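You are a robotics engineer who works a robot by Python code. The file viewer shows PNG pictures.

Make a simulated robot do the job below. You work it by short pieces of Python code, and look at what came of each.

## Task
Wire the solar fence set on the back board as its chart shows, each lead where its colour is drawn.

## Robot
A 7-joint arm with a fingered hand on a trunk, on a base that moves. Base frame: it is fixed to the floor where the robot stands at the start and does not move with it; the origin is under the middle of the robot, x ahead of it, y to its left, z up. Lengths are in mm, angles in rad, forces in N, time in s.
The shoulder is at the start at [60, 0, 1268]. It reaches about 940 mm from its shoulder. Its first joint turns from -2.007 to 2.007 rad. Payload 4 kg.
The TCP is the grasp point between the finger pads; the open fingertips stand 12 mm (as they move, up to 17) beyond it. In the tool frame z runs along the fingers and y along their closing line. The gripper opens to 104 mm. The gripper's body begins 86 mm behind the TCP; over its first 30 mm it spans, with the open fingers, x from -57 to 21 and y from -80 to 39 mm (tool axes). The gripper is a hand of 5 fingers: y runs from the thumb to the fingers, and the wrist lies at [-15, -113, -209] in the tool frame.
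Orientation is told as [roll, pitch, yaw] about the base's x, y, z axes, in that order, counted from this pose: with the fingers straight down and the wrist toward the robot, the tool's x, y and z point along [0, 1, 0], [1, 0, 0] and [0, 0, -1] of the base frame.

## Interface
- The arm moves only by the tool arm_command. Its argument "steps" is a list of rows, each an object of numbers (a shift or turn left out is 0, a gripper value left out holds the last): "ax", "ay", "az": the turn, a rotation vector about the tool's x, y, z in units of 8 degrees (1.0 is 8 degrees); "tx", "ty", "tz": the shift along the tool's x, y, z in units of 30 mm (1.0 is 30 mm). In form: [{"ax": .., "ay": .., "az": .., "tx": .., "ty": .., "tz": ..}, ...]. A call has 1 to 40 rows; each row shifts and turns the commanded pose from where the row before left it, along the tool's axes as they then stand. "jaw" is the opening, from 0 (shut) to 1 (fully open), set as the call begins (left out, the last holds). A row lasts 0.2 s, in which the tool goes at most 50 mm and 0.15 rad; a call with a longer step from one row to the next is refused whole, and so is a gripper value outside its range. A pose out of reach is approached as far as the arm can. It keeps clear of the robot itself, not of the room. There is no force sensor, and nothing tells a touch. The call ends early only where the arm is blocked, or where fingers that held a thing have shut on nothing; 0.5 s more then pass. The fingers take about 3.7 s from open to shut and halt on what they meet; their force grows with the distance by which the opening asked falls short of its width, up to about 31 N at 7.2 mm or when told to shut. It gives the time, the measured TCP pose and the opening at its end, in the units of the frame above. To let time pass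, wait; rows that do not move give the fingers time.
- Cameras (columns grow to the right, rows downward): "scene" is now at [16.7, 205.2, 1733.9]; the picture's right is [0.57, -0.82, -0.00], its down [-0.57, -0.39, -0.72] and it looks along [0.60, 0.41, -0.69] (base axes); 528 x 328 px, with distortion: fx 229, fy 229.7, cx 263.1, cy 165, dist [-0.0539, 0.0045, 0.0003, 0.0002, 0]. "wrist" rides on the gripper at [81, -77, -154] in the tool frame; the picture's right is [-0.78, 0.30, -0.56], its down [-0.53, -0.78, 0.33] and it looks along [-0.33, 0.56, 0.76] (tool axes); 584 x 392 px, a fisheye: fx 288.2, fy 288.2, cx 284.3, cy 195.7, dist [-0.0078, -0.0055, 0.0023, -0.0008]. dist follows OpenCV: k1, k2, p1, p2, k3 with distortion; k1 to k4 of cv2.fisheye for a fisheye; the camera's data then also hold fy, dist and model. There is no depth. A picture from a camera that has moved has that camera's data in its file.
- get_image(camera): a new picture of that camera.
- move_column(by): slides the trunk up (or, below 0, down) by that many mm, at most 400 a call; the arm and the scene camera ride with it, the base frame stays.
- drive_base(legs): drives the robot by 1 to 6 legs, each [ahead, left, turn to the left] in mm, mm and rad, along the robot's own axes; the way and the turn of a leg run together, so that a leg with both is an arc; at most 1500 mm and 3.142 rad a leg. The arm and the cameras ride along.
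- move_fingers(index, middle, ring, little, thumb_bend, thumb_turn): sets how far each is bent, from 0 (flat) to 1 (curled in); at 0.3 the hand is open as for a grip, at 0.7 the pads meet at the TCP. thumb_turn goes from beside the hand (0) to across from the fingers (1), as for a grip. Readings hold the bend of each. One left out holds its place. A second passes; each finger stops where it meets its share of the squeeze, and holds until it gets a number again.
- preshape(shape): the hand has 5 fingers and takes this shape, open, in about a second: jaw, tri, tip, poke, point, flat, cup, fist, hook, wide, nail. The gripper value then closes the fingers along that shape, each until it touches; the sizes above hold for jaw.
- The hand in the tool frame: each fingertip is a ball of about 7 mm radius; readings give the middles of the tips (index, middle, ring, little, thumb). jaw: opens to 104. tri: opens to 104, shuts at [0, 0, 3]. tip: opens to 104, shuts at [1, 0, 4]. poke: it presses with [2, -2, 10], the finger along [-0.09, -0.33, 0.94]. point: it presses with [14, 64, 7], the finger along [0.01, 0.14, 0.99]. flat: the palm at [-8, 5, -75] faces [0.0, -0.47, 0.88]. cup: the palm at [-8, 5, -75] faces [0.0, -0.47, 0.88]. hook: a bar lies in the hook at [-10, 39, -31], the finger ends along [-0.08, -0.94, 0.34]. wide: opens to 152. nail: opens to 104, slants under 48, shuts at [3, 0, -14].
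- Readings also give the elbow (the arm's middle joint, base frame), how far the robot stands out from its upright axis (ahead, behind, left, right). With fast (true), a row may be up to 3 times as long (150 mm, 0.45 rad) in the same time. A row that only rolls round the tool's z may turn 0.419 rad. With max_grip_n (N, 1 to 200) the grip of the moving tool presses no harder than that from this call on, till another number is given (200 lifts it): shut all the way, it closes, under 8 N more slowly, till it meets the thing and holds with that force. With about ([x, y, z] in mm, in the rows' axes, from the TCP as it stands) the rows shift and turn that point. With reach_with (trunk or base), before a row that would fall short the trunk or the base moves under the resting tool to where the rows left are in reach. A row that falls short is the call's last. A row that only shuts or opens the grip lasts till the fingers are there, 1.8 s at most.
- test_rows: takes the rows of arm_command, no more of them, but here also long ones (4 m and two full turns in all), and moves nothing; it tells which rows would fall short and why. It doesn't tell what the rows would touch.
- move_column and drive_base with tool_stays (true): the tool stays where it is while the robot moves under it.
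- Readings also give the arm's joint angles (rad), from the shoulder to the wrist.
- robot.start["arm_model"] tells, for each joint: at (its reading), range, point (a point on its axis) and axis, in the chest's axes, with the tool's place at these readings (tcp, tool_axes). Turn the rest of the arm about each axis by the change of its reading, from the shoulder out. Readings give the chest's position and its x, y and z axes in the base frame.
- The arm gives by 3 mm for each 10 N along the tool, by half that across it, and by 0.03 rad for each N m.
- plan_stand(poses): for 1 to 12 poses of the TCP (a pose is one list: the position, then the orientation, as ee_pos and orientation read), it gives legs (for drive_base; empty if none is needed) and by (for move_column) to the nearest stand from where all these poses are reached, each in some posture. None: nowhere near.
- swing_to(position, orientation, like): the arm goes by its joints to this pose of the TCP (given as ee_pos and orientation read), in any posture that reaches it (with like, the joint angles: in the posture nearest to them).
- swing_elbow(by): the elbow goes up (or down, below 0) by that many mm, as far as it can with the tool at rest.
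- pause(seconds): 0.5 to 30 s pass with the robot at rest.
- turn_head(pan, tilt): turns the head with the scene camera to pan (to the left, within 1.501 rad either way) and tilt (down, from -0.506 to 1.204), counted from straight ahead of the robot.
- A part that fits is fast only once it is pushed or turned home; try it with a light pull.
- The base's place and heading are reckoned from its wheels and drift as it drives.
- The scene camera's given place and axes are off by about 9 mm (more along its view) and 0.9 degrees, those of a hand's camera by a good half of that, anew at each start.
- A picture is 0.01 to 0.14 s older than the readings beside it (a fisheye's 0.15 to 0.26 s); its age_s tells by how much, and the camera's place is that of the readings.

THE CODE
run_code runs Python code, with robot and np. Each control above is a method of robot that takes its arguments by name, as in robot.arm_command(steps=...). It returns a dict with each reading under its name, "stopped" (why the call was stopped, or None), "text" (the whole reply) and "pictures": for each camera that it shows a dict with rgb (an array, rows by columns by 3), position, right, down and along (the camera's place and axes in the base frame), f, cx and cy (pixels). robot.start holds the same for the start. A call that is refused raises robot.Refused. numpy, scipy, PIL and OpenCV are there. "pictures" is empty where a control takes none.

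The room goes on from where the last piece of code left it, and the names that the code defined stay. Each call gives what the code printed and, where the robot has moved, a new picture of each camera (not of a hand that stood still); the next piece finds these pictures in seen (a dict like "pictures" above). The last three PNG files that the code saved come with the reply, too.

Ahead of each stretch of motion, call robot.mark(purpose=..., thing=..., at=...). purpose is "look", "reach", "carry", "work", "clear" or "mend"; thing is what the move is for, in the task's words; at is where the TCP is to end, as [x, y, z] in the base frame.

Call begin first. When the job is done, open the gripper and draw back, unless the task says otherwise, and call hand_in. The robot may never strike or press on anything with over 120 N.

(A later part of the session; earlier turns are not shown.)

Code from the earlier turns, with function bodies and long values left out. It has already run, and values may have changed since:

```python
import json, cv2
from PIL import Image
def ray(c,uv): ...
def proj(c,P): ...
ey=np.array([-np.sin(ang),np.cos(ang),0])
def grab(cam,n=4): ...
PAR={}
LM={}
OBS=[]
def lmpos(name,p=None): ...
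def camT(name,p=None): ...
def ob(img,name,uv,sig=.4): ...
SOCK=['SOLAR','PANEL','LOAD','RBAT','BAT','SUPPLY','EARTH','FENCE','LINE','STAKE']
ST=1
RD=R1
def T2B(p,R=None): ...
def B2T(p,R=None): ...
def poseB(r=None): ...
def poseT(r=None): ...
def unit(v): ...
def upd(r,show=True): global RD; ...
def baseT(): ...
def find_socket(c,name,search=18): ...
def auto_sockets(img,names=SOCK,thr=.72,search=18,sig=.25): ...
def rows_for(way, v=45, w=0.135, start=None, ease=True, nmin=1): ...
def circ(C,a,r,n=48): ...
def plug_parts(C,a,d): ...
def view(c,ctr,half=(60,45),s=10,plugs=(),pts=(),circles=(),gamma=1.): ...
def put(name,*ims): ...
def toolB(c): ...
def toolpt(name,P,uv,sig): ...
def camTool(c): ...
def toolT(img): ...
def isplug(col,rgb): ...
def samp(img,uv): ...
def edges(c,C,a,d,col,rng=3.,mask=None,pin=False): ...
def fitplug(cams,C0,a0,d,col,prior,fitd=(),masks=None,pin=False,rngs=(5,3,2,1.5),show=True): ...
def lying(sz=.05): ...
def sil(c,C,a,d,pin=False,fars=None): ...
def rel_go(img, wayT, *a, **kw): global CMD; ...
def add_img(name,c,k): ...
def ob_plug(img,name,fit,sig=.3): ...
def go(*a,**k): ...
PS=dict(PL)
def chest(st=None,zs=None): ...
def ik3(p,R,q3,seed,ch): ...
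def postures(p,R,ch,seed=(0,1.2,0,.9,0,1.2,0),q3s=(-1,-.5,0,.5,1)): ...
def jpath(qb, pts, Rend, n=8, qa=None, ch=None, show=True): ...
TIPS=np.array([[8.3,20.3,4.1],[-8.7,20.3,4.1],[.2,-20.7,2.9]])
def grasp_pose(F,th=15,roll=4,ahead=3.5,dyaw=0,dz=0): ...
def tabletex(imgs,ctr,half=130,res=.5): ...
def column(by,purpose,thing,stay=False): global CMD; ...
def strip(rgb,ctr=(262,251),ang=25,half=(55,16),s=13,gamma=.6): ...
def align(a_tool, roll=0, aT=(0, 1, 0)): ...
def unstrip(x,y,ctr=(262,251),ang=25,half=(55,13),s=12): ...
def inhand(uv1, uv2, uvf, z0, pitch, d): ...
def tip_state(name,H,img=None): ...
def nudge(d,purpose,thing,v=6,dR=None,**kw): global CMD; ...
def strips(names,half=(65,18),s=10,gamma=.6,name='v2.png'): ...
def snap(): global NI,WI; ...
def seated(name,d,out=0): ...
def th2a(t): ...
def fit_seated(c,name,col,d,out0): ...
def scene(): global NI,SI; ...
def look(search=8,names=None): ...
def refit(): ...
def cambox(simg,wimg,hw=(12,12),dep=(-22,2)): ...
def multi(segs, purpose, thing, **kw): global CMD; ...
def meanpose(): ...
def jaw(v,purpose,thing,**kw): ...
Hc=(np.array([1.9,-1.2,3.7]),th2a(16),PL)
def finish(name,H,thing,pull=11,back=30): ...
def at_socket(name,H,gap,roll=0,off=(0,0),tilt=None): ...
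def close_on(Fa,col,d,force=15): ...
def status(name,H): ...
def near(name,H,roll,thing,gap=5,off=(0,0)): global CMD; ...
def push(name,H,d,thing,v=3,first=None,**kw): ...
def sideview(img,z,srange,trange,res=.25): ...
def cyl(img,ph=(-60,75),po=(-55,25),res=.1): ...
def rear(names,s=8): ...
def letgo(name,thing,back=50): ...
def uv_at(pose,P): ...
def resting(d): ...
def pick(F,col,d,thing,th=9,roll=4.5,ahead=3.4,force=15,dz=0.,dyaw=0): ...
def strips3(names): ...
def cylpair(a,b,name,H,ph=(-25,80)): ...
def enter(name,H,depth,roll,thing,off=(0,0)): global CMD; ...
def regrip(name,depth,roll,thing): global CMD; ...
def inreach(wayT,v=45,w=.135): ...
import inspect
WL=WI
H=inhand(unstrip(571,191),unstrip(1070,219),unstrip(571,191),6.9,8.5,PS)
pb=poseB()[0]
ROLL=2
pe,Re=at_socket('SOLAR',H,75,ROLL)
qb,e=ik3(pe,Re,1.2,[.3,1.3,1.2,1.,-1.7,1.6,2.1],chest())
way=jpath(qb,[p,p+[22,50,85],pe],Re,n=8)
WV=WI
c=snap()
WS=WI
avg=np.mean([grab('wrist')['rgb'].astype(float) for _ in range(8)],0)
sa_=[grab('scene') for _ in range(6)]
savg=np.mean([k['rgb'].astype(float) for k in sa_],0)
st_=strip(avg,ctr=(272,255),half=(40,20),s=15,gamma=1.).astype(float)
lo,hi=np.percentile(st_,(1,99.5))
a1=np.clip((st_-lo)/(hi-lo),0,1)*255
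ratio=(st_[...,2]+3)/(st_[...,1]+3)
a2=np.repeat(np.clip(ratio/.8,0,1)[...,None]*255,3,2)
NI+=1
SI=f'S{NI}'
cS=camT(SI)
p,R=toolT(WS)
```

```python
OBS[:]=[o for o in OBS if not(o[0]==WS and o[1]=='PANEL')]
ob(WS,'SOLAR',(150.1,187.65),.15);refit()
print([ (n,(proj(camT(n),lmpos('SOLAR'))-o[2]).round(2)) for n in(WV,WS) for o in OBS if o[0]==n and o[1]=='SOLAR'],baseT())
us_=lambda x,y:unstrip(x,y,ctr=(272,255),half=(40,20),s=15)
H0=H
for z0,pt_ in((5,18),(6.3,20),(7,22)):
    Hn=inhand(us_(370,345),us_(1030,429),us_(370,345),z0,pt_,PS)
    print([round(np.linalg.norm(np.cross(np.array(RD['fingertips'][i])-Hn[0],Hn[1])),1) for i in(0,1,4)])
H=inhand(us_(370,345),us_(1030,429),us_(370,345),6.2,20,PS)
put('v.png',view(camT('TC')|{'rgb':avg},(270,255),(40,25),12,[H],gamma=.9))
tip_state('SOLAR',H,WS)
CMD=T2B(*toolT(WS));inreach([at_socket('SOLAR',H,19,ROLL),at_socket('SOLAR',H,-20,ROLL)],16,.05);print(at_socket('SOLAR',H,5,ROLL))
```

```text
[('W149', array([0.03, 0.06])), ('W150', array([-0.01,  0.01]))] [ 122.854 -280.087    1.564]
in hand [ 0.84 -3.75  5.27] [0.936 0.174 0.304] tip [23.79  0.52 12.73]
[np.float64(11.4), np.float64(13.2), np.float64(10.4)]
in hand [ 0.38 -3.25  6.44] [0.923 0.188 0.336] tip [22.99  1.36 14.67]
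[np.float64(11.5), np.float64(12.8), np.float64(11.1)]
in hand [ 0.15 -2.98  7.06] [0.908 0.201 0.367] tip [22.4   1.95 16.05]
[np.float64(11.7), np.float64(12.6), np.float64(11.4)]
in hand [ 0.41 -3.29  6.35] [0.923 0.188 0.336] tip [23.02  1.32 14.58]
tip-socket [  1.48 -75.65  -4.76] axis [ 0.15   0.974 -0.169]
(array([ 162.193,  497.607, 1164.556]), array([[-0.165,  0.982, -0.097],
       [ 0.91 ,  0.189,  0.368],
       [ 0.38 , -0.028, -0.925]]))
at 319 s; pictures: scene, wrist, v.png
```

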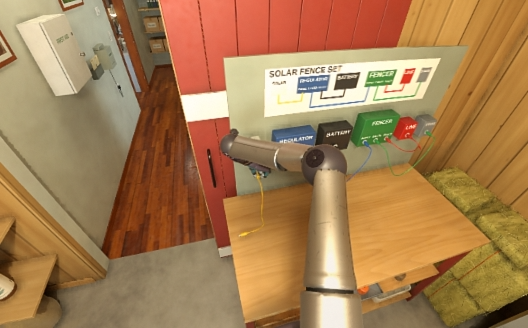

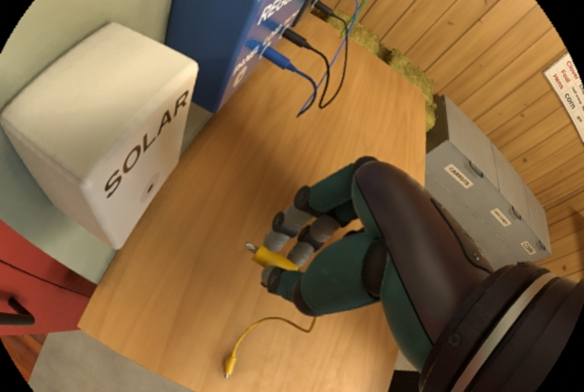

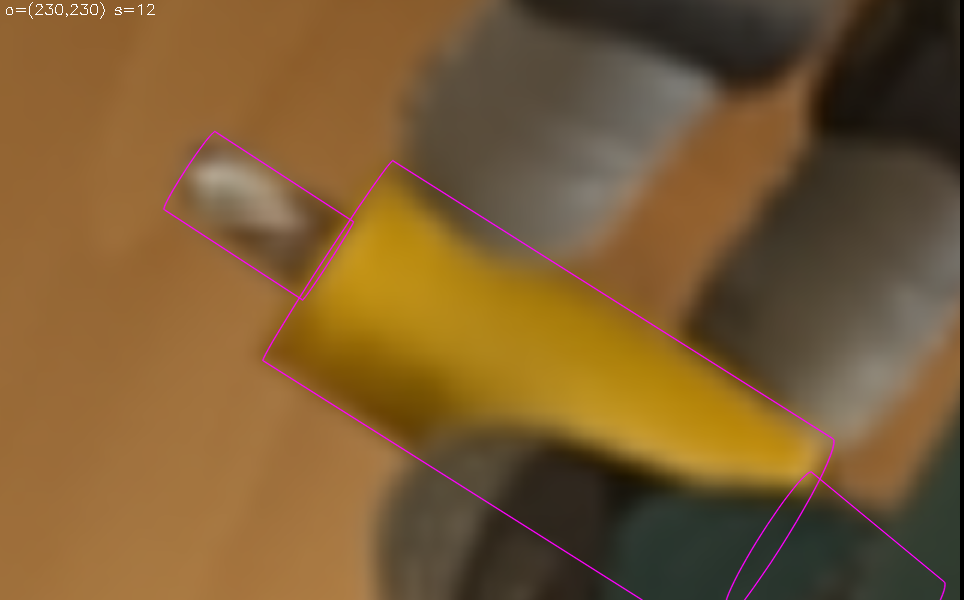

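```python
H=inhand(us_(370,345),us_(1030,427),us_(372,345),6.9,18.5,PS)
CMD=T2B(*toolT(WS))
multi([([at_socket('SOLAR',H,17,ROLL,(-.8,.3))],17,.075),([at_socket('SOLAR',H,5,ROLL,(-.8,.3))],7,.05)],'carry','yellow lead')
m,cm=status('SOLAR',H);Wn=WI
cylpair(WS,WI,'SOLAR',H);strips3([WS,WI])
```

```text
in hand [ 0.06 -3.    6.92] [0.934 0.175 0.312] tip [22.94  1.28 14.58]
t 320.6 q [ 0.31  1.24  0.93  1.02 -1.66  1.23  2.26]
  tip: cmd [-0.8 -5.   0.3] cam [ 0.4 -4.1  1.9] read [ 1.  -4.5  1.4] gap 5.1 [[6.7, 7.3, 2.9], [-13.2, 6.3, 3.2], [-1.1, -14.1, 3.7]]
W150 x 457.4; W150 x 456.4; cam [  89.7  480.  1340.8]
W152 x 447.0; W152 x 449.9; cam [  90.4  507.9 1349.3]
at 321 s; pictures: scene, wrist, v.png, v2.png
```

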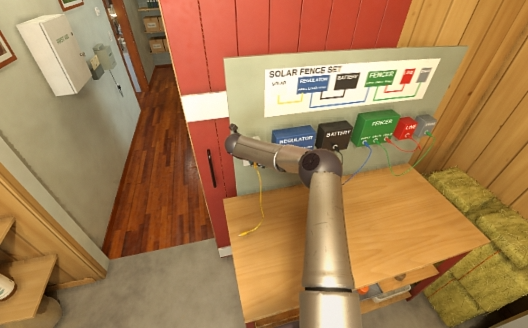

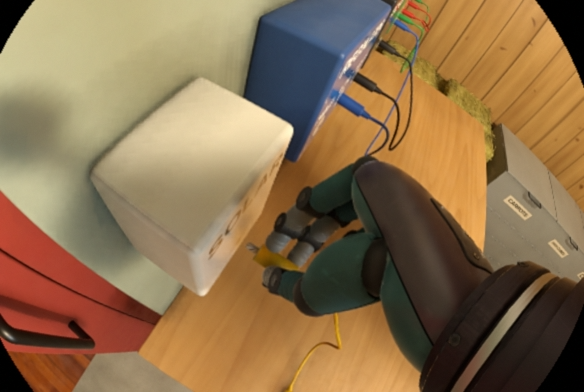

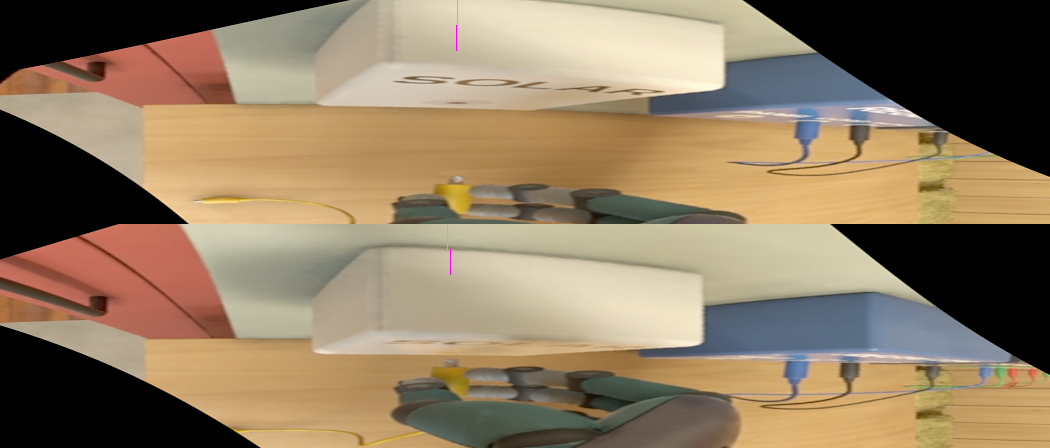

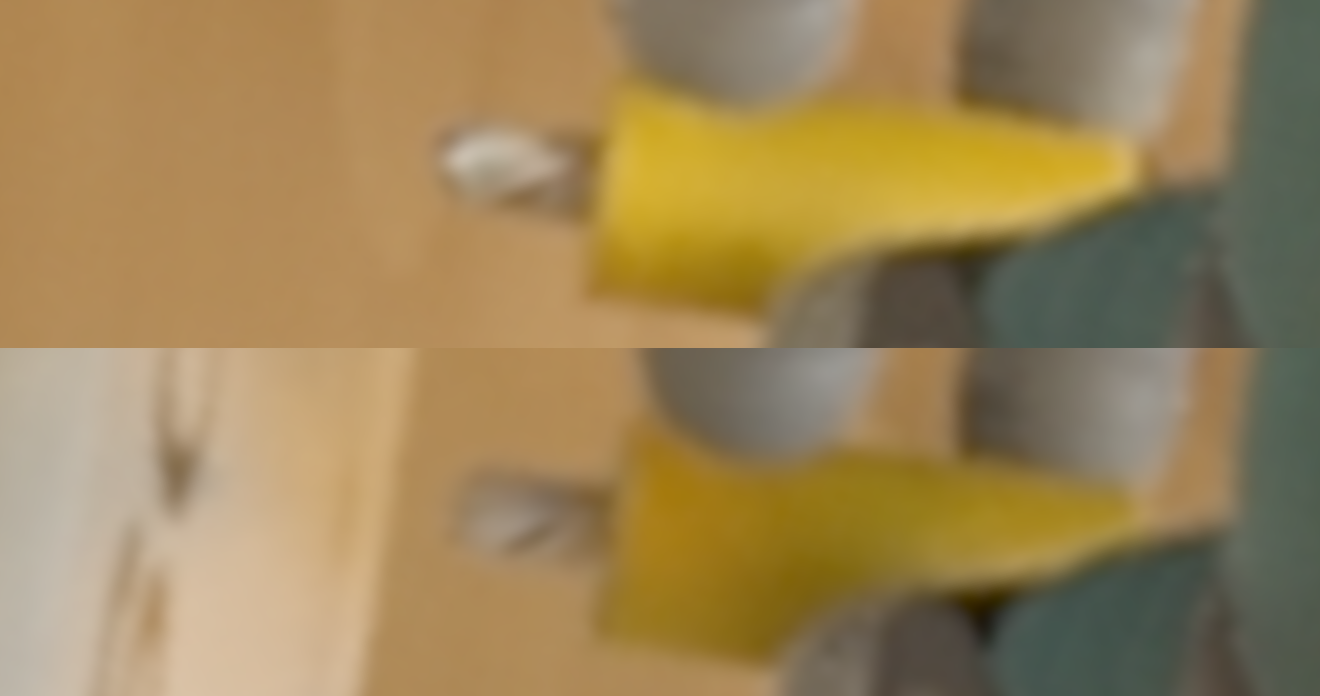

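```python
m,cm=push('SOLAR',H,[-.9,9,-1.3],'yellow lead',first=[-.9,2.5,-1.3]);We=WI;strips3([Wn,WI])
```

```text
t 321.8 q [ 0.29  1.26  0.92  0.96 -1.66  1.23  2.23]
  tip: cmd [-1.7  4.  -1. ] cam [1.6 1.9 0.5] read [ 0.7  3.2 -0.2] gap 5.1 [[6.7, 7.3, 2.9], [-13.2, 6.3, 3.2], [-2.4, -13.9, 3.9]]
at 322 s; pictures: scene, wrist, v2.png
```

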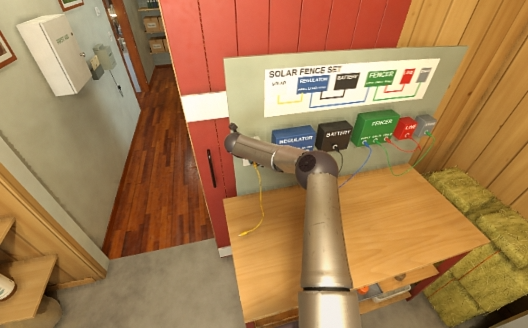

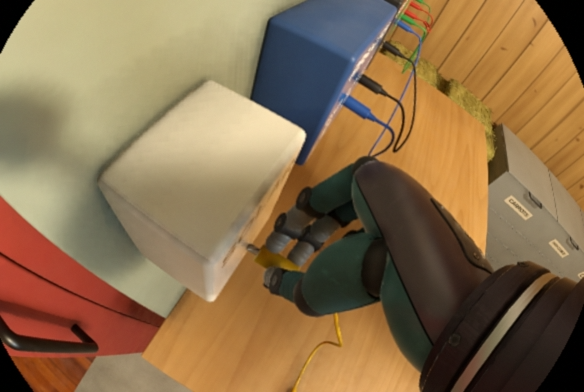

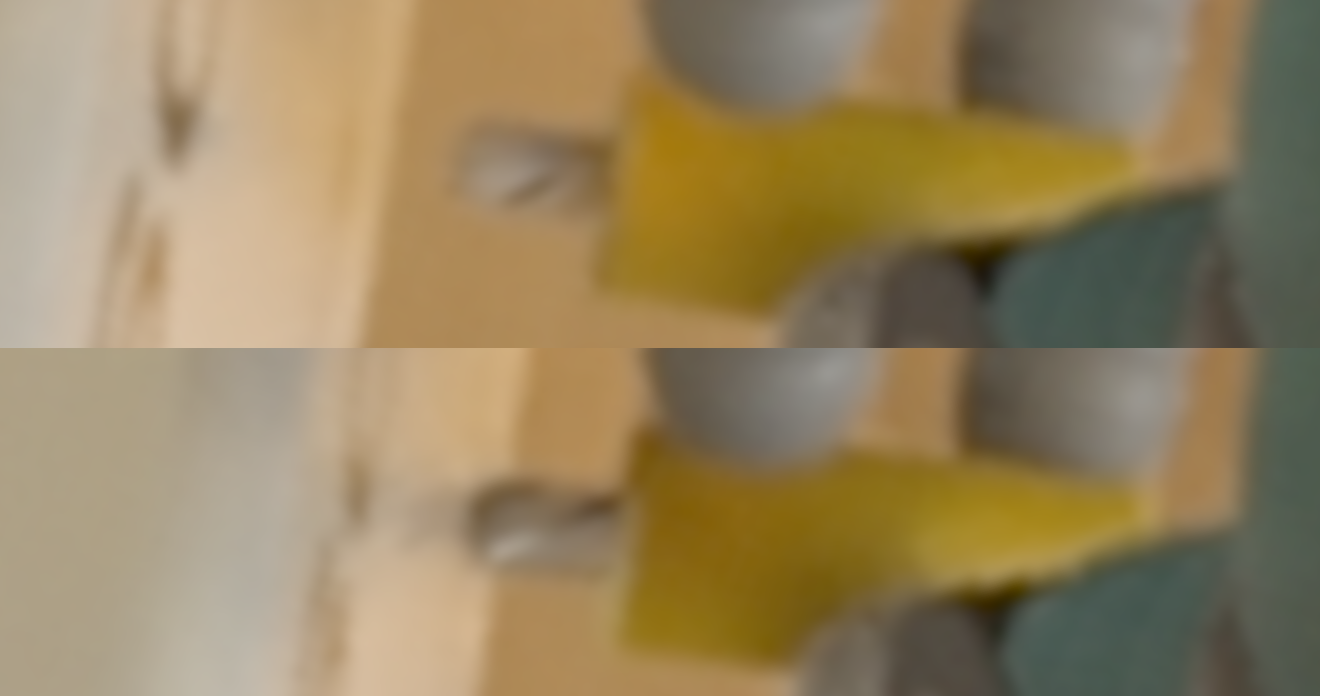

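```python
avg=np.mean([grab('wrist')['rgb'].astype(float) for _ in range(8)],0)
def enh(im,lo=1,hi=99.5):
    a,b=np.percentile(im,(lo,hi));return (np.clip((im-a)/(b-a),0,1)*255).astype(np.uint8)
def faceview(n,rgb=None,s=16):
    # picture laid on the plane through the socket that faces the camera; columns = s, rows = t
    c=camT(n);P0=lmpos(NAME);d=P0-c['position'];e1=unit(np.cross(d,ey));e1*=np.sign(e1[0])
    X,Y=np.meshgrid(np.arange(-40,40,1/s),np.arange(10,-14,-1/s))
    uv=proj(c,(P0+X[...,None]*e1+Y[...,None]*ey).reshape(-1,3)).reshape(*X.shape,2).astype(np.float32)
    im=enh(cv2.remap(np.asarray(c['rgb'] if rgb is None else rgb,np.float32),uv[...,0],uv[...,1],cv2.INTER_LANCZOS4))
    cv2.line(im,(40*s,0),(40*s,30),(0,255,255),1);cv2.line(im,(0,10*s),(30,10*s),(0,255,255),1);return im
NAME='SOLAR'
Image.fromarray(np.vstack([faceview(WS),faceview(Wn),faceview(We,avg)])).save('v.png')
```

```text
at 322 s; pictures: v.png
```

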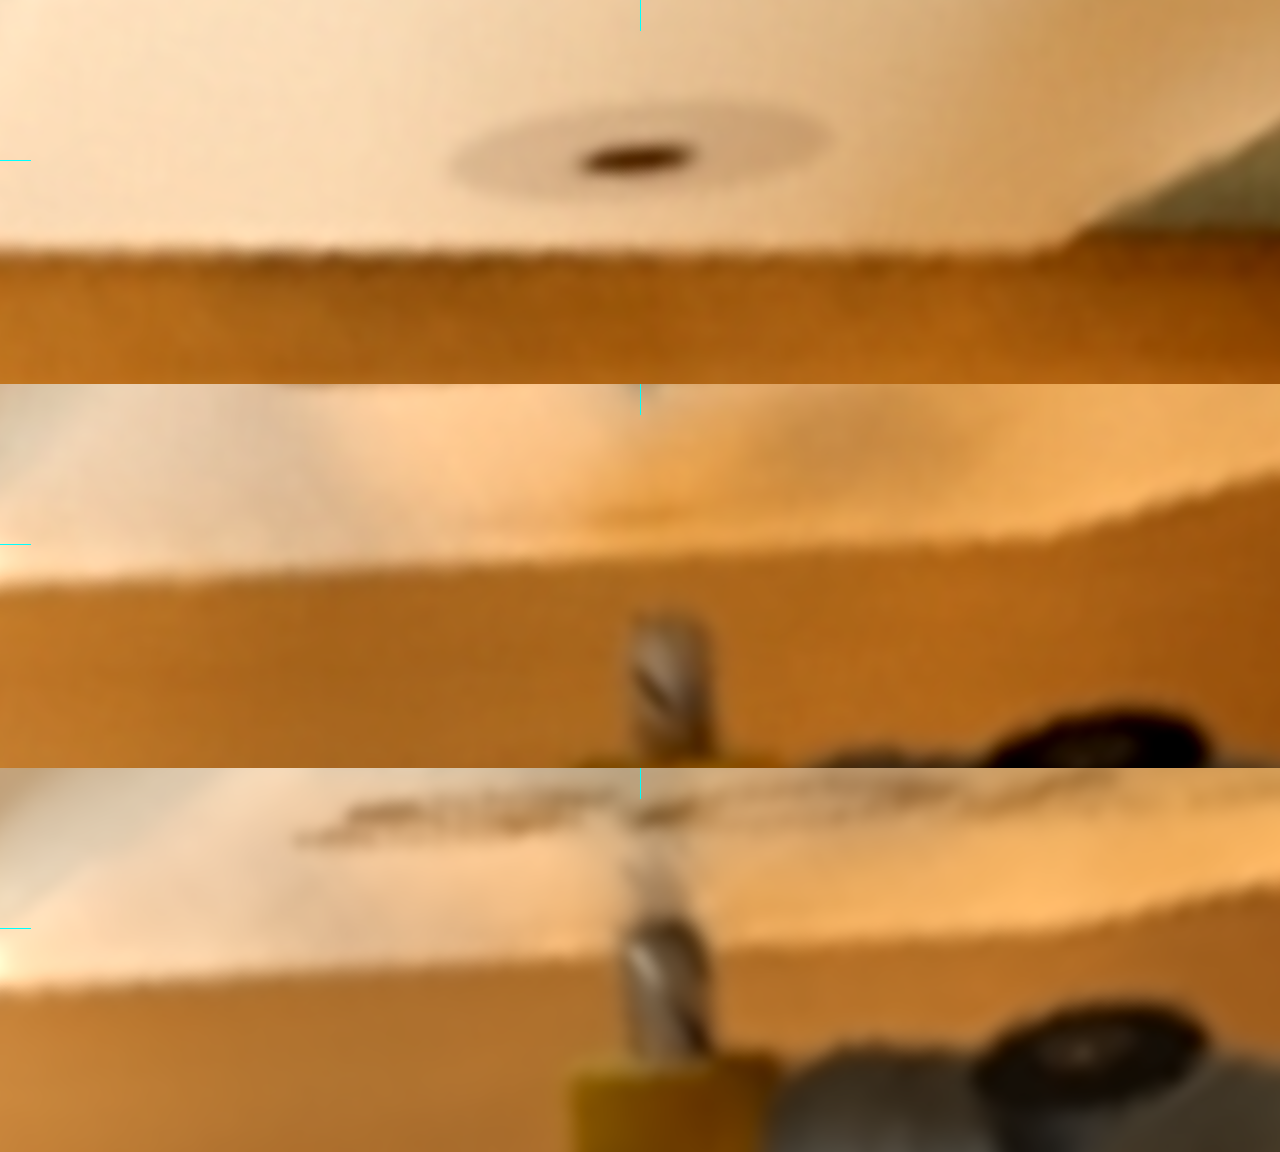

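```python
NAME='LOAD';i1=faceview('W136');NAME='SUPPLY';i2=faceview('W122');NAME='SOLAR'
Image.fromarray(np.vstack([i1,i2])).save('v.png')
P0=lmpos('SOLAR')
pts=[P0+[x,0,z] for x in range(-40,41,10) for z in(-26,75)]+[lmpos(n) for n in SOCK]
put('v2.png',np.vstack([view(camT(WS),(170,130),(170,125),2.5,pts=pts),view(camT(We),(260,175),(170,135),2.5,pts=pts)]))
print({k:round(v,4) for k,v in PAR.items() if k.startswith((WS,WV,'wrist',f'st{ST}'))})
```

```text
{'wrist.p0': np.float64(1.3327), 'wrist.r0': np.float64(0.0065), 'wrist.p1': np.float64(-5.9655), 'wrist.r1': np.float64(-0.0037), 'wrist.p2': np.float64(-4.3865), 'wrist.r2': np.float64(-0.0088), 'st10.x': np.float64(439.2139), 'st10.y': np.float64(20.2976), 'st10.h': np.float64(-0.1294), 'W149.p0': np.float64(0.175), 'W149.r0': np.float64(-0.0008), 'W149.p1': np.float64(0.5396), 'W149.r1': np.float64(0.0005), 'W149.p2': np.float64(-0.1275), 'W149.r2': np.float64(0.0012), 'W150.p0': np.float64(-0.3206), 'W150.r0': np.float64(-0.0006), 'W150.p1': np.float64(0.4473), 'W150.r1': np.float64(-0.0006), 'W150.p2': np.float64(-0.1493), 'W150.r2': np.float64(-0.0003)}
at 322 s; pictures: v.png, v2.png
```

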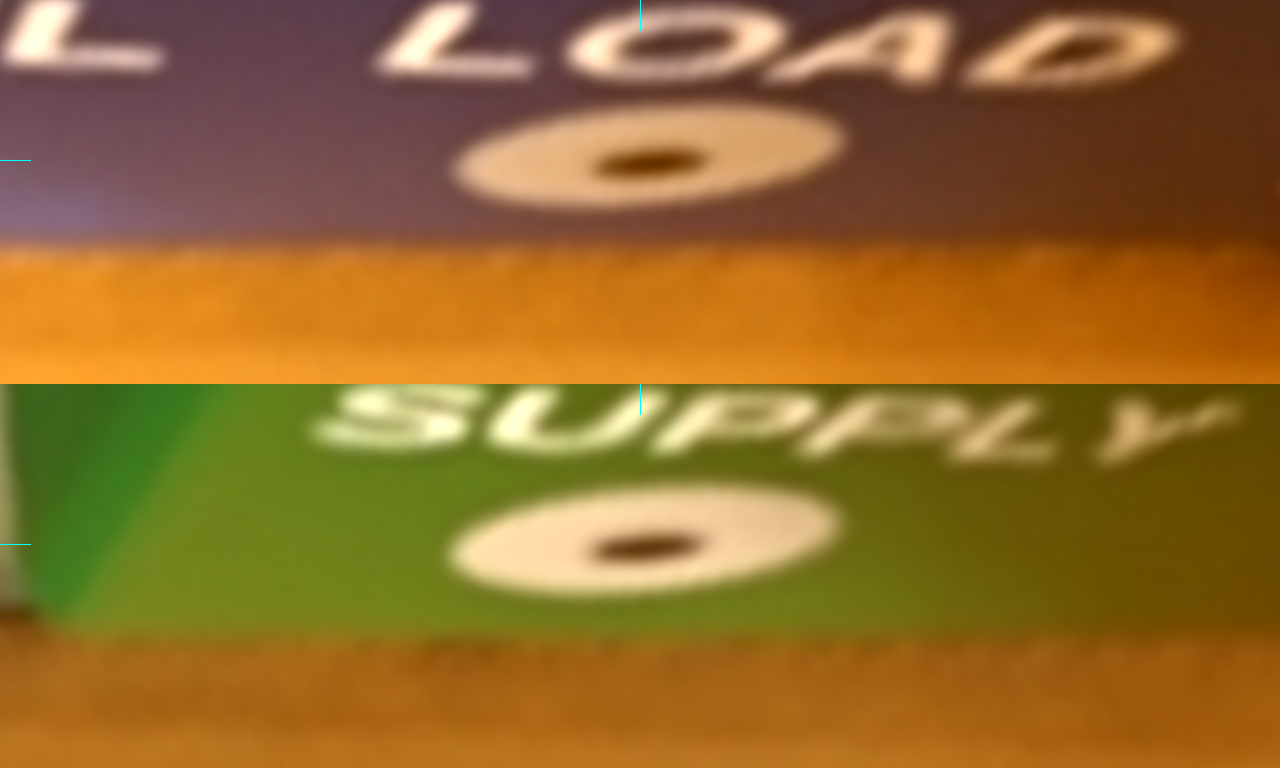

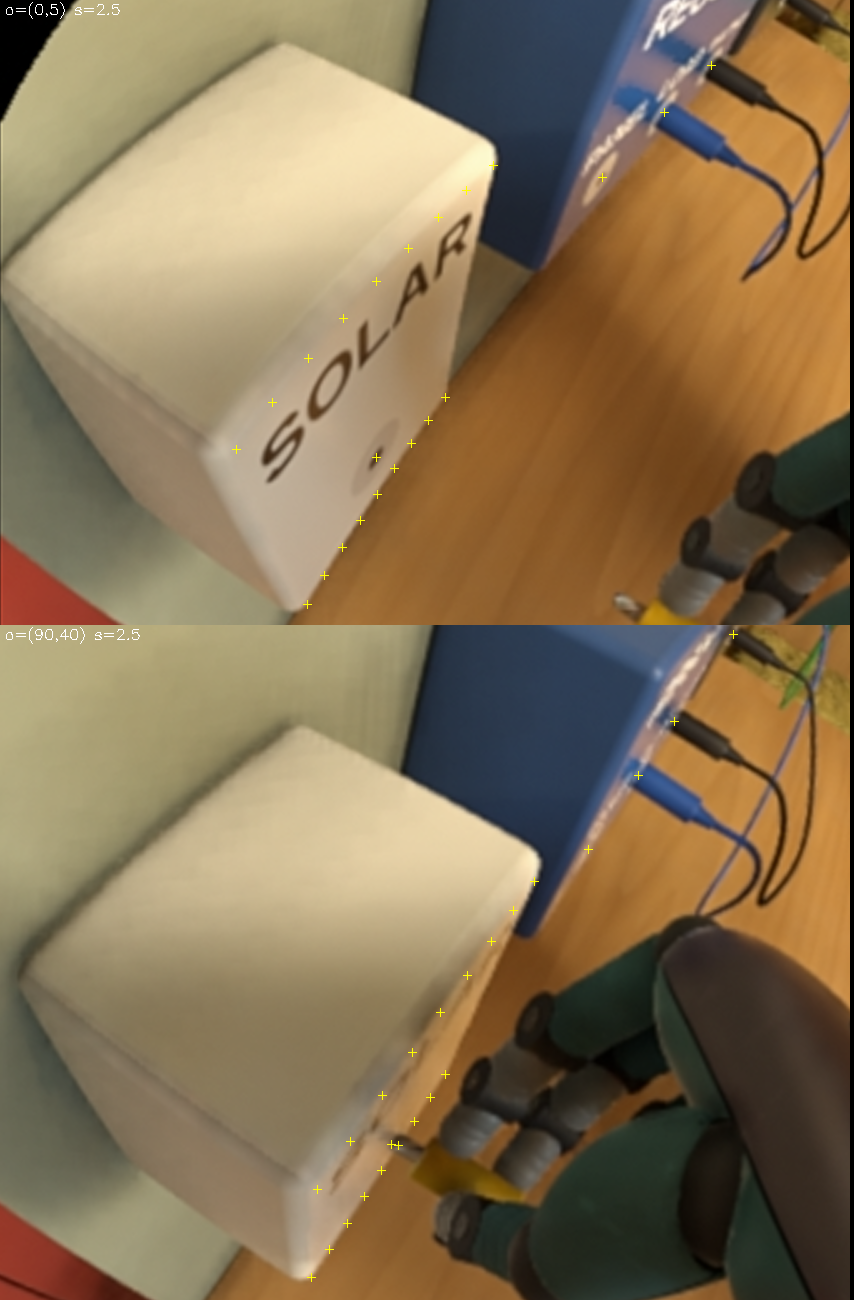

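```python
print(ey);ey_=np.array([0,1.,0])
def faceview(n,rgb=None,s=16):
    c=camT(n);P0=lmpos(NAME);d=P0-c['position'];e1=unit(np.cross(d,ey_));e1*=np.sign(e1[0])
    X,Y=np.meshgrid(np.arange(-40,40,1/s),np.arange(10,-14,-1/s))
    uv=proj(c,(P0+X[...,None]*e1+Y[...,None]*ey_).reshape(-1,3)).reshape(*X.shape,2).astype(np.float32)
    im=enh(cv2.remap(np.asarray(c['rgb'] if rgb is None else rgb,np.float32),uv[...,0],uv[...,1],cv2.INTER_LANCZOS4))
    cv2.line(im,(40*s,0),(40*s,30),(0,255,255),1);cv2.line(im,(0,10*s),(30,10*s),(0,255,255),1);return im
m,cm=push('SOLAR',H,[-2.8,3.5,0],'yellow lead',v=2,first=[-2.4,-.3,0]);strips3([We,WI])
Image.fromarray(np.vstack([faceview(Wn),faceview(We),faceview(WI)])).save('v.png')
```

```text
[0.083 0.997 0.   ]
t 323.1 q [ 0.28  1.27  0.92  0.94 -1.66  1.24  2.22]
  tip: cmd [-4.5  7.5 -1. ] cam [ 1.9  4.8 -0.5] read [ 3.   5.8 -0.7] gap 3.6 [[7.6, 7.5, 3.5], [-8.6, 6.9, 3.2], [-2.4, -13.9, 3.9]]
at 323 s; pictures: scene, wrist, v2.png, v.png
```

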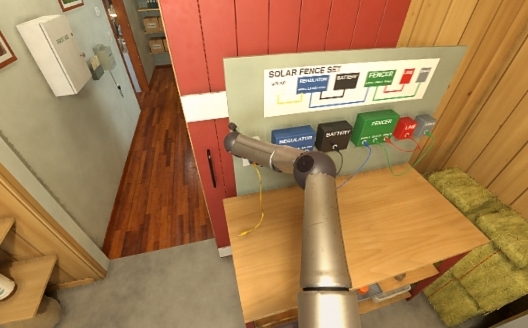

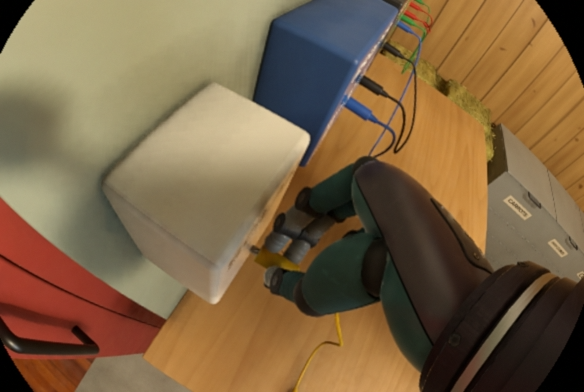

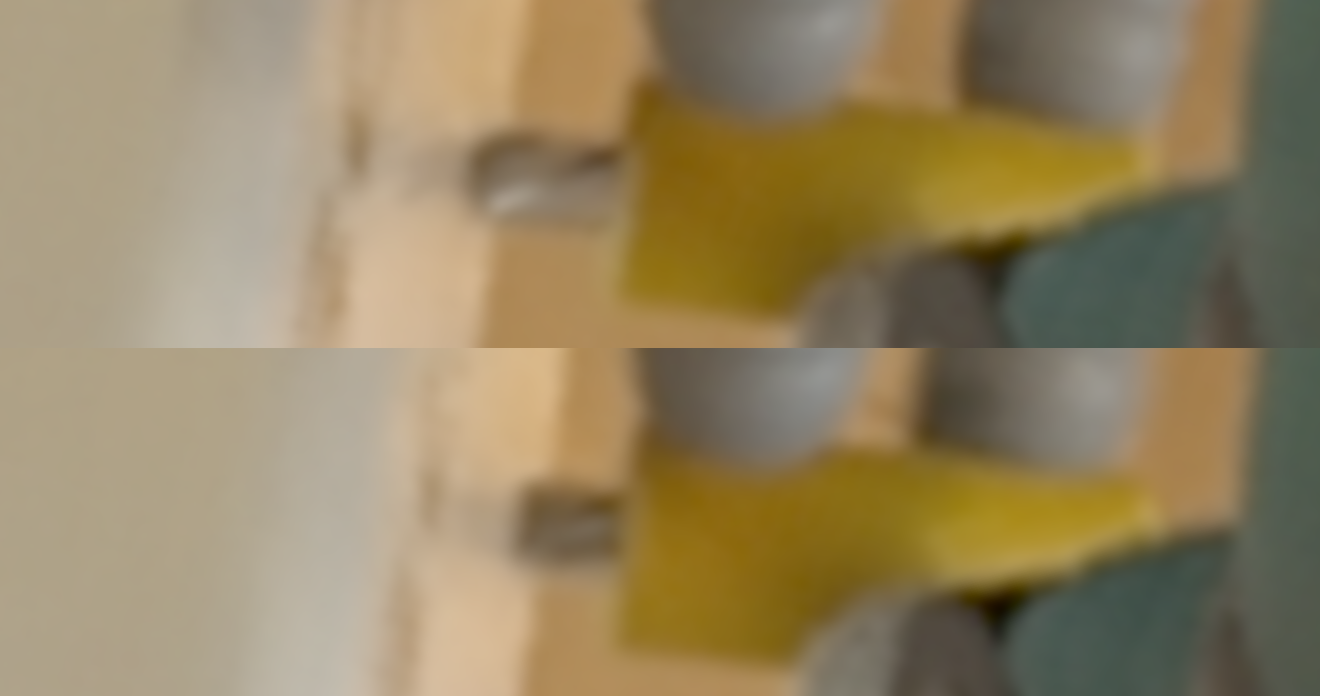

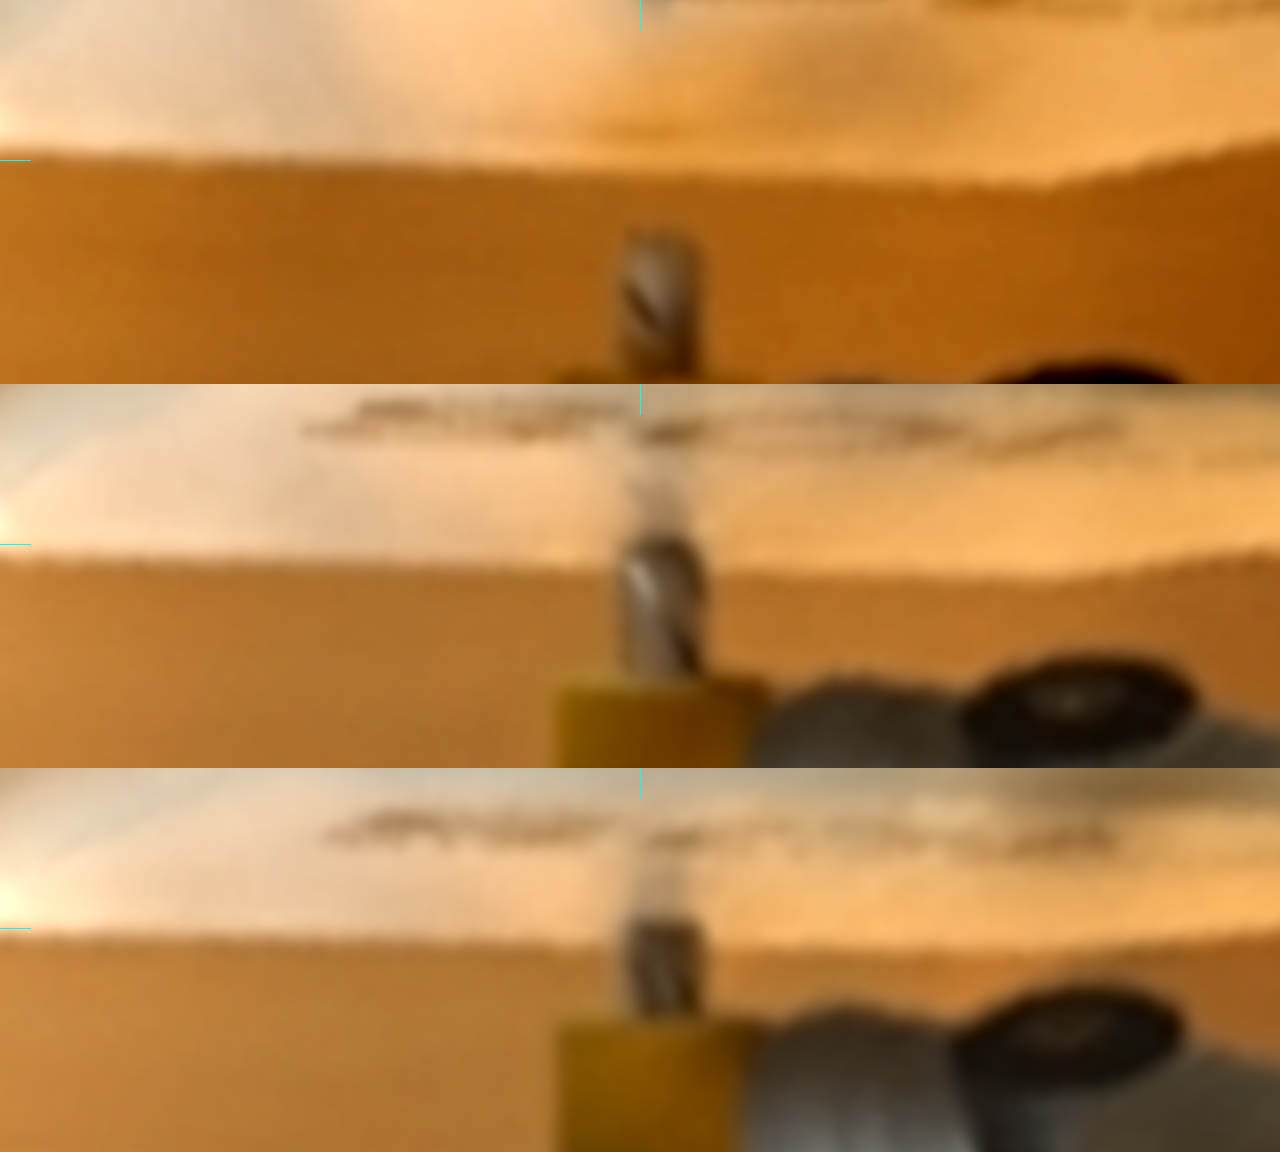

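```python
We=WI
m,cm=push('SOLAR',H,[.3,10.5,0],'yellow lead',v=2.5,jaw=0,max_grip_n=20);strips3([We,WI])
Image.fromarray(np.vstack([faceview(We),faceview(WI)])).save('v.png')
```

```text
t 324.7 q [ 0.26  1.29  0.92  0.88 -1.64  1.24  2.18]
  tip: cmd [-4.2 18.  -1. ] cam [ 2.9 10.9  1.4] read [ 3.8 11.1  2.1] gap 2.9 [[8.0, 3.9, 2.6], [-8.1, 8.4, 3.5], [-5.9, -13.1, 3.4]]
at 325 s; pictures: scene, wrist, v2.png, v.png
```

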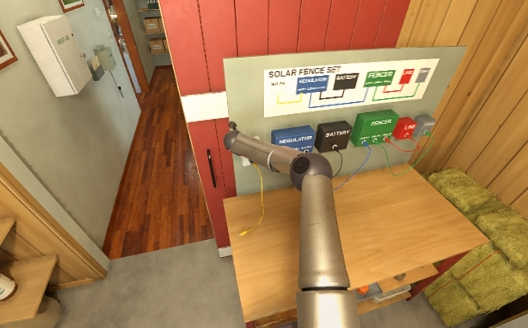

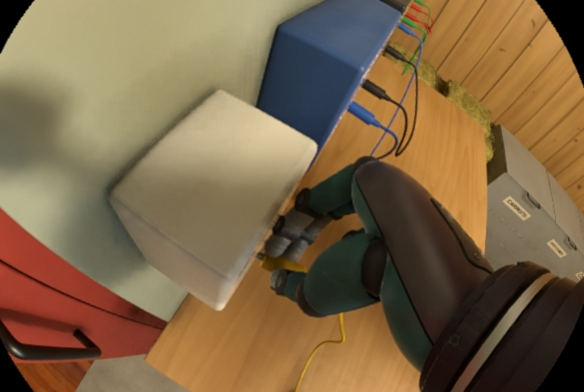

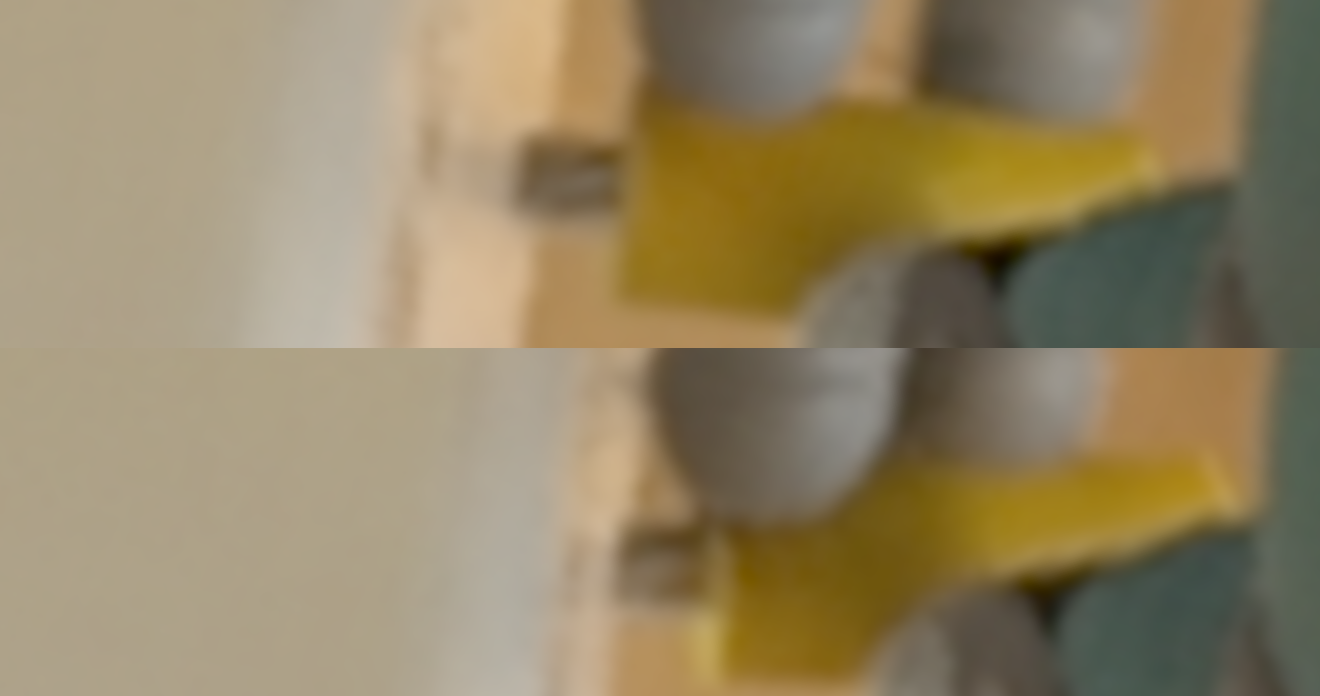

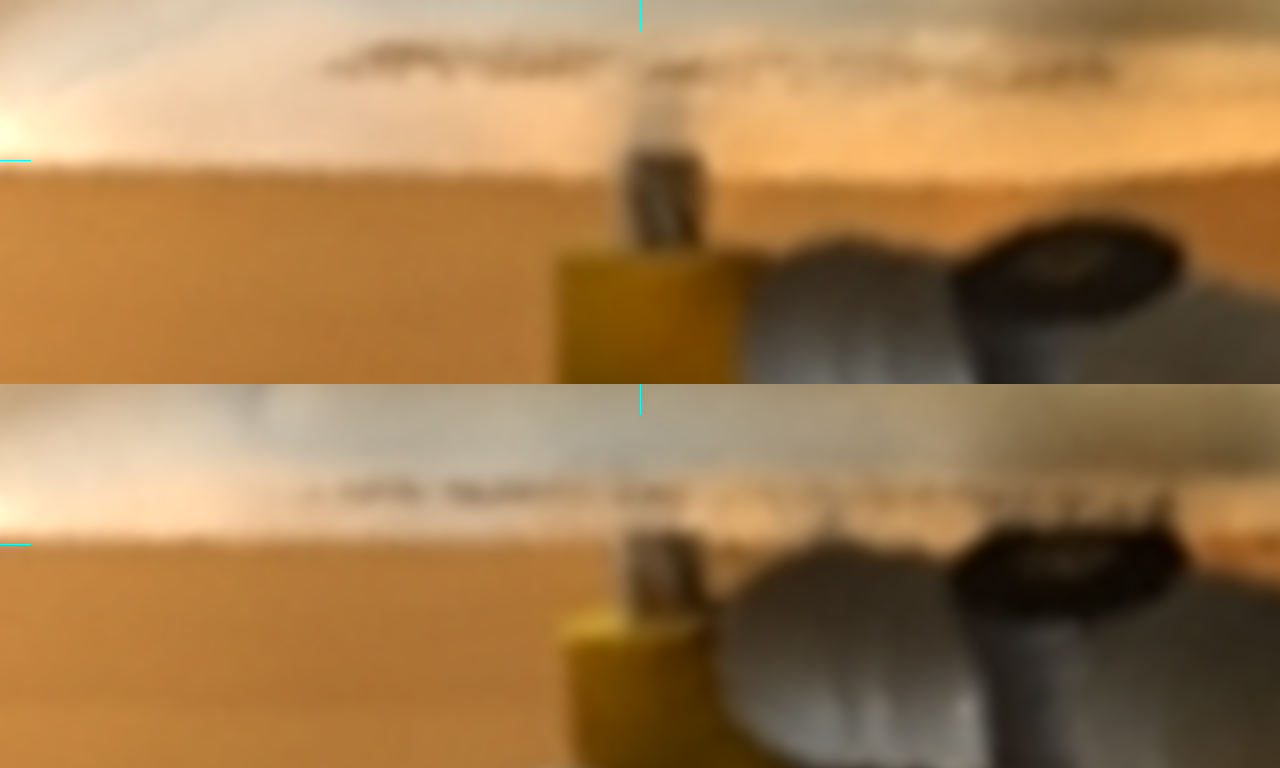

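```python
We=WI
p,R=B2T(*CMD)
multi([([(p+[2.5,-9,0],R),(p+[3.5,-16,0],R)],4,.05),([(p+[6,-50,-4],R)],12,.05)],'mend','yellow lead')
m,cm=status('SOLAR',H);strips3([We,WI])
```

```text
t 327.1 q [ 0.36  1.19  0.92  1.17 -1.67  1.22  2.35]
Traceback (most recent call last):
  File "code144", line 3, in <module>
    multi([([(p+[2.5,-9,0],R),(p+[3.5,-16,0],R)],4,.05),([(p+[6,-50,-4],R)],12,.05)],'mend','yellow lead')
    ~~~~~^^^^^^^^^^^^^^^^^^^^^^^^^^^^^^^^^^^^^^^^^^^^^^^^^^^^^^^^^^^^^^^^^^^^^^^^^^^^^^^^^^^^^^^^^^^^^^^^^
  File "code60", line 16, in multi
    if r['stopped']: CMD=None;raise RuntimeError(r['stopped'])
                              ^^^^^^^^^^^^^^^^^^^^^^^^^^^^^^^^
RuntimeError: stopped in row 8: the held thing left the tool; the commanded pose is now the measured one
at 327 s; pictures: scene, wrist
```

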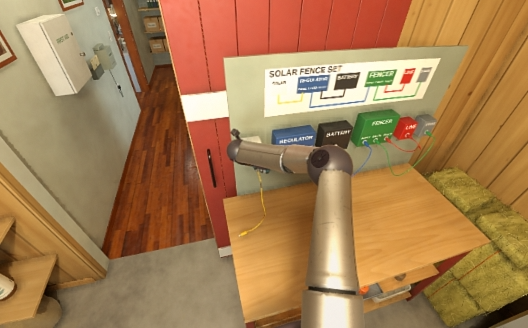

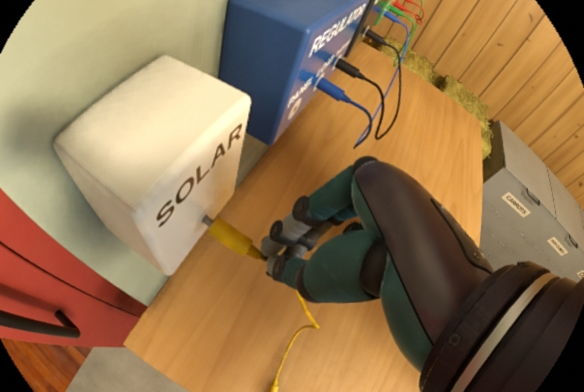

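```python
c=snap();WJ=WI;print(RD['finger_gap'],RD['fingertips'],poseT()[0],toolT(WI)[0],c['position'])
avg=np.mean([grab('wrist')['rgb'].astype(float) for _ in range(8)],0)
put('v.png',view(c|{'rgb':avg},(250,245),(65,50),9,gamma=.7))
sa_=[grab('scene') for _ in range(6)];savg=np.mean([k['rgb'].astype(float) for k in sa_],0)
NI+=1;SI=f'S{NI}';add_img(SI,dict(sa_[0],rgb=savg.astype(np.uint8)),ST);cS=camT(SI)
put('v2.png',view(cS,proj(cS,poseT()[0]),(22,18),20,gamma=.8))
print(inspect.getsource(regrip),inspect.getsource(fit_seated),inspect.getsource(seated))
```

```text
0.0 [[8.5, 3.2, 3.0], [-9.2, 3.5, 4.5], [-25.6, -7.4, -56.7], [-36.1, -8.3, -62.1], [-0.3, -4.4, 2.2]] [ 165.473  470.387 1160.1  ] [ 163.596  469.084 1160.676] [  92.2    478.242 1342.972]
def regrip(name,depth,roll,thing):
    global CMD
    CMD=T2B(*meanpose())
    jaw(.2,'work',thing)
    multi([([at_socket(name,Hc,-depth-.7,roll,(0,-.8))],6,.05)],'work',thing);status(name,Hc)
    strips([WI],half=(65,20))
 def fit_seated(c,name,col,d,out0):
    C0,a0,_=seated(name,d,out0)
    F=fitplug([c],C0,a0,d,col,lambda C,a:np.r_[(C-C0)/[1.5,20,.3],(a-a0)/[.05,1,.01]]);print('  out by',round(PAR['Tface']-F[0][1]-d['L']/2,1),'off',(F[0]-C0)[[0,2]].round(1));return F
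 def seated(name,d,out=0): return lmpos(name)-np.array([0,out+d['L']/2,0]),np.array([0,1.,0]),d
at 327 s; pictures: v.png, v2.png
```

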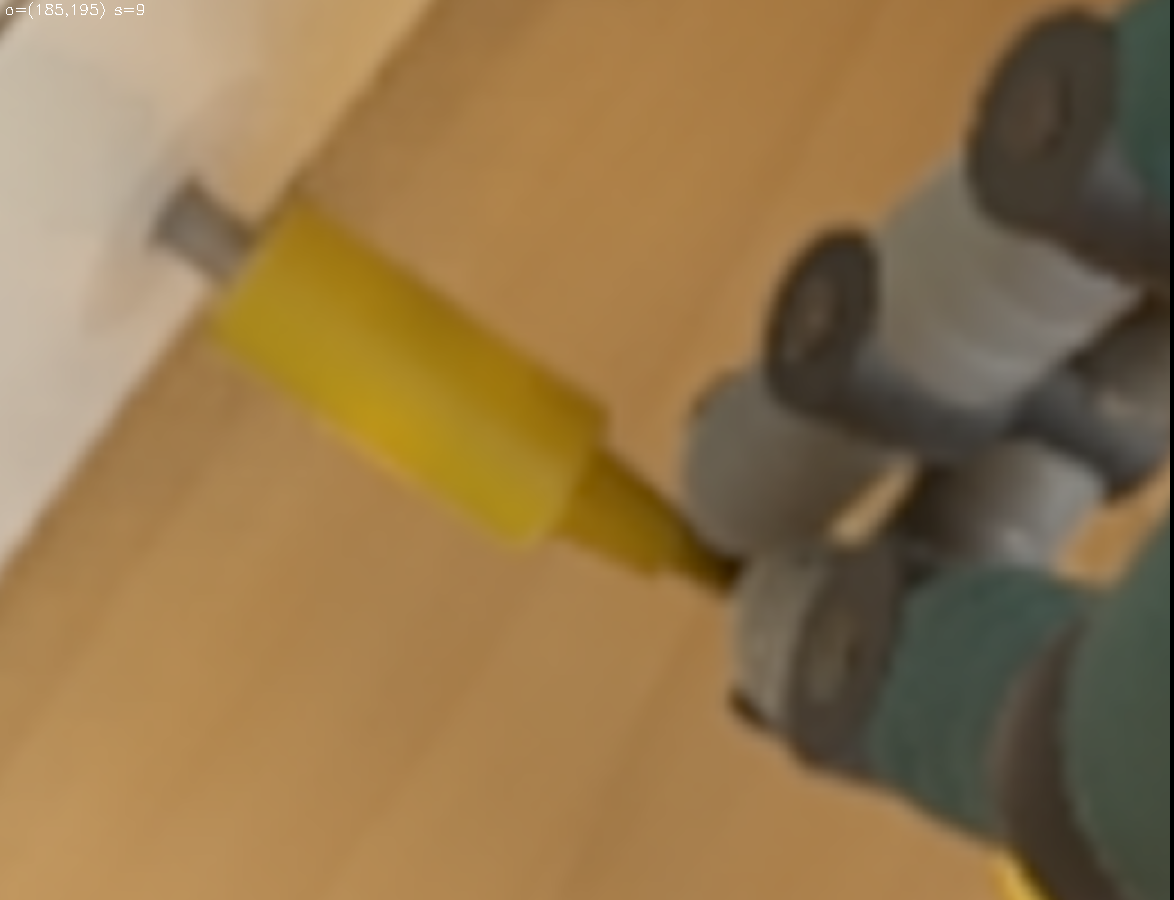

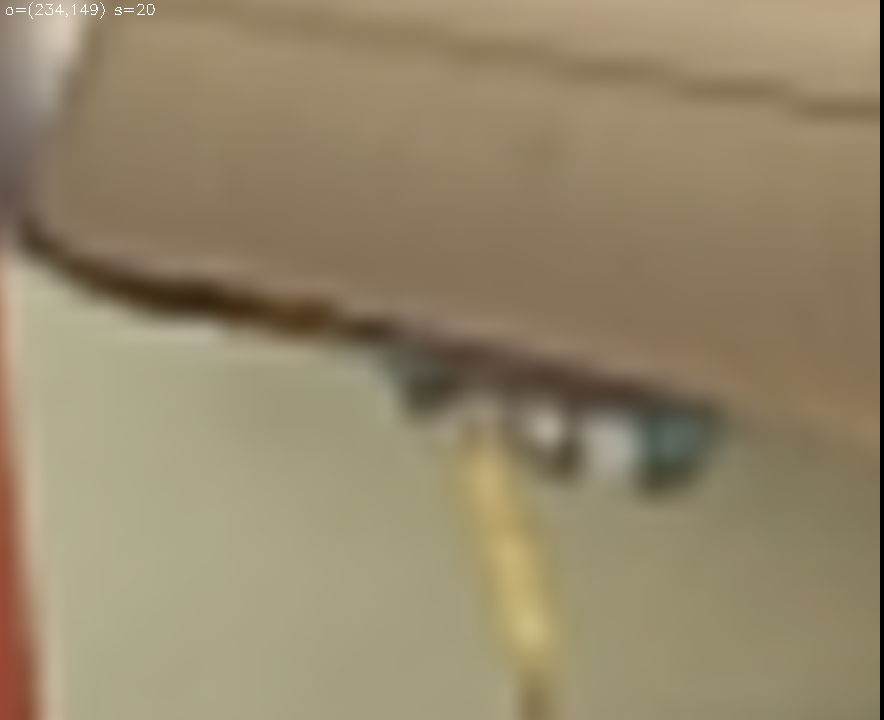

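```python
ob(WJ,'SOLAR',(203.7,217.9),.2);refit();c=camT(WJ);print(Hc,TIPS)
px=lambda x,y:np.array([x/9+185-.44,y/9+195-.44])
def hanging(c,name,uvf,uvr,droop):
    o=c['position'];n=unit(np.cross(ray(c,uvf),ray(c,uvr)));a=np.array([0,np.cos(np.radians(droop)),np.sin(np.radians(droop))]);a[0]=-(n@a)/n[0];a=unit(a)
    P=lmpos(name)-[0,0,.3];P=P-n*(n@(P-o))
    l=[np.linalg.lstsq(np.array([a,-ray(c,u)]).T,o-P,rcond=None)[0][0] for u in(uvf,uvr)]
    C=P+a*np.mean(l);print(droop,'axis',a.round(3),'out',np.round(l,1),'C',(C-lmpos(name)).round(1));return C,a,PS
Fs=[hanging(c,'SOLAR',px(257.5,262.5),px(563,481.5),d) for d in(0,6,12)]
put('v.png',np.vstack([view(c|{'rgb':avg},(232,238),(38,27),7,[f],gamma=.7) for f in Fs]))
st_=strip(avg,ctr=(232,238),ang=35.6,half=(42,14),s=15,gamma=1.).astype(float)
ratio=(st_[...,2]+3)/(st_[...,1]+3);a2=np.repeat(np.clip(ratio/.8,0,1)[...,None]*255,3,2)
Image.fromarray(np.vstack([enh(st_),a2]).astype(np.uint8)).save('v2.png')
```

```text
(array([ 1.9, -1.2,  3.7]), array([0.961, 0.   , 0.276]), {'r': 6.9, 'L': 30, 'rp': 3.1, 'Lp': 30.0, 'rs': 4.0, 'Ls': 10.0}) [[  8.3  20.3   4.1]
 [ -8.7  20.3   4.1]
 [  0.2 -20.7   2.9]]
0 axis [0.05  0.999 0.   ] out [ -7.8 -36.5] C [ -0.4 -22.2  -0.1]
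6 axis [0.014 0.994 0.105] out [ -7.7 -36.4] C [  0.4 -22.   -2.4]
12 axis [-0.023  0.978  0.208] out [ -7.6 -36.7] C [  1.2 -21.7  -4.7]
at 327 s; pictures: v.png, v2.png
```

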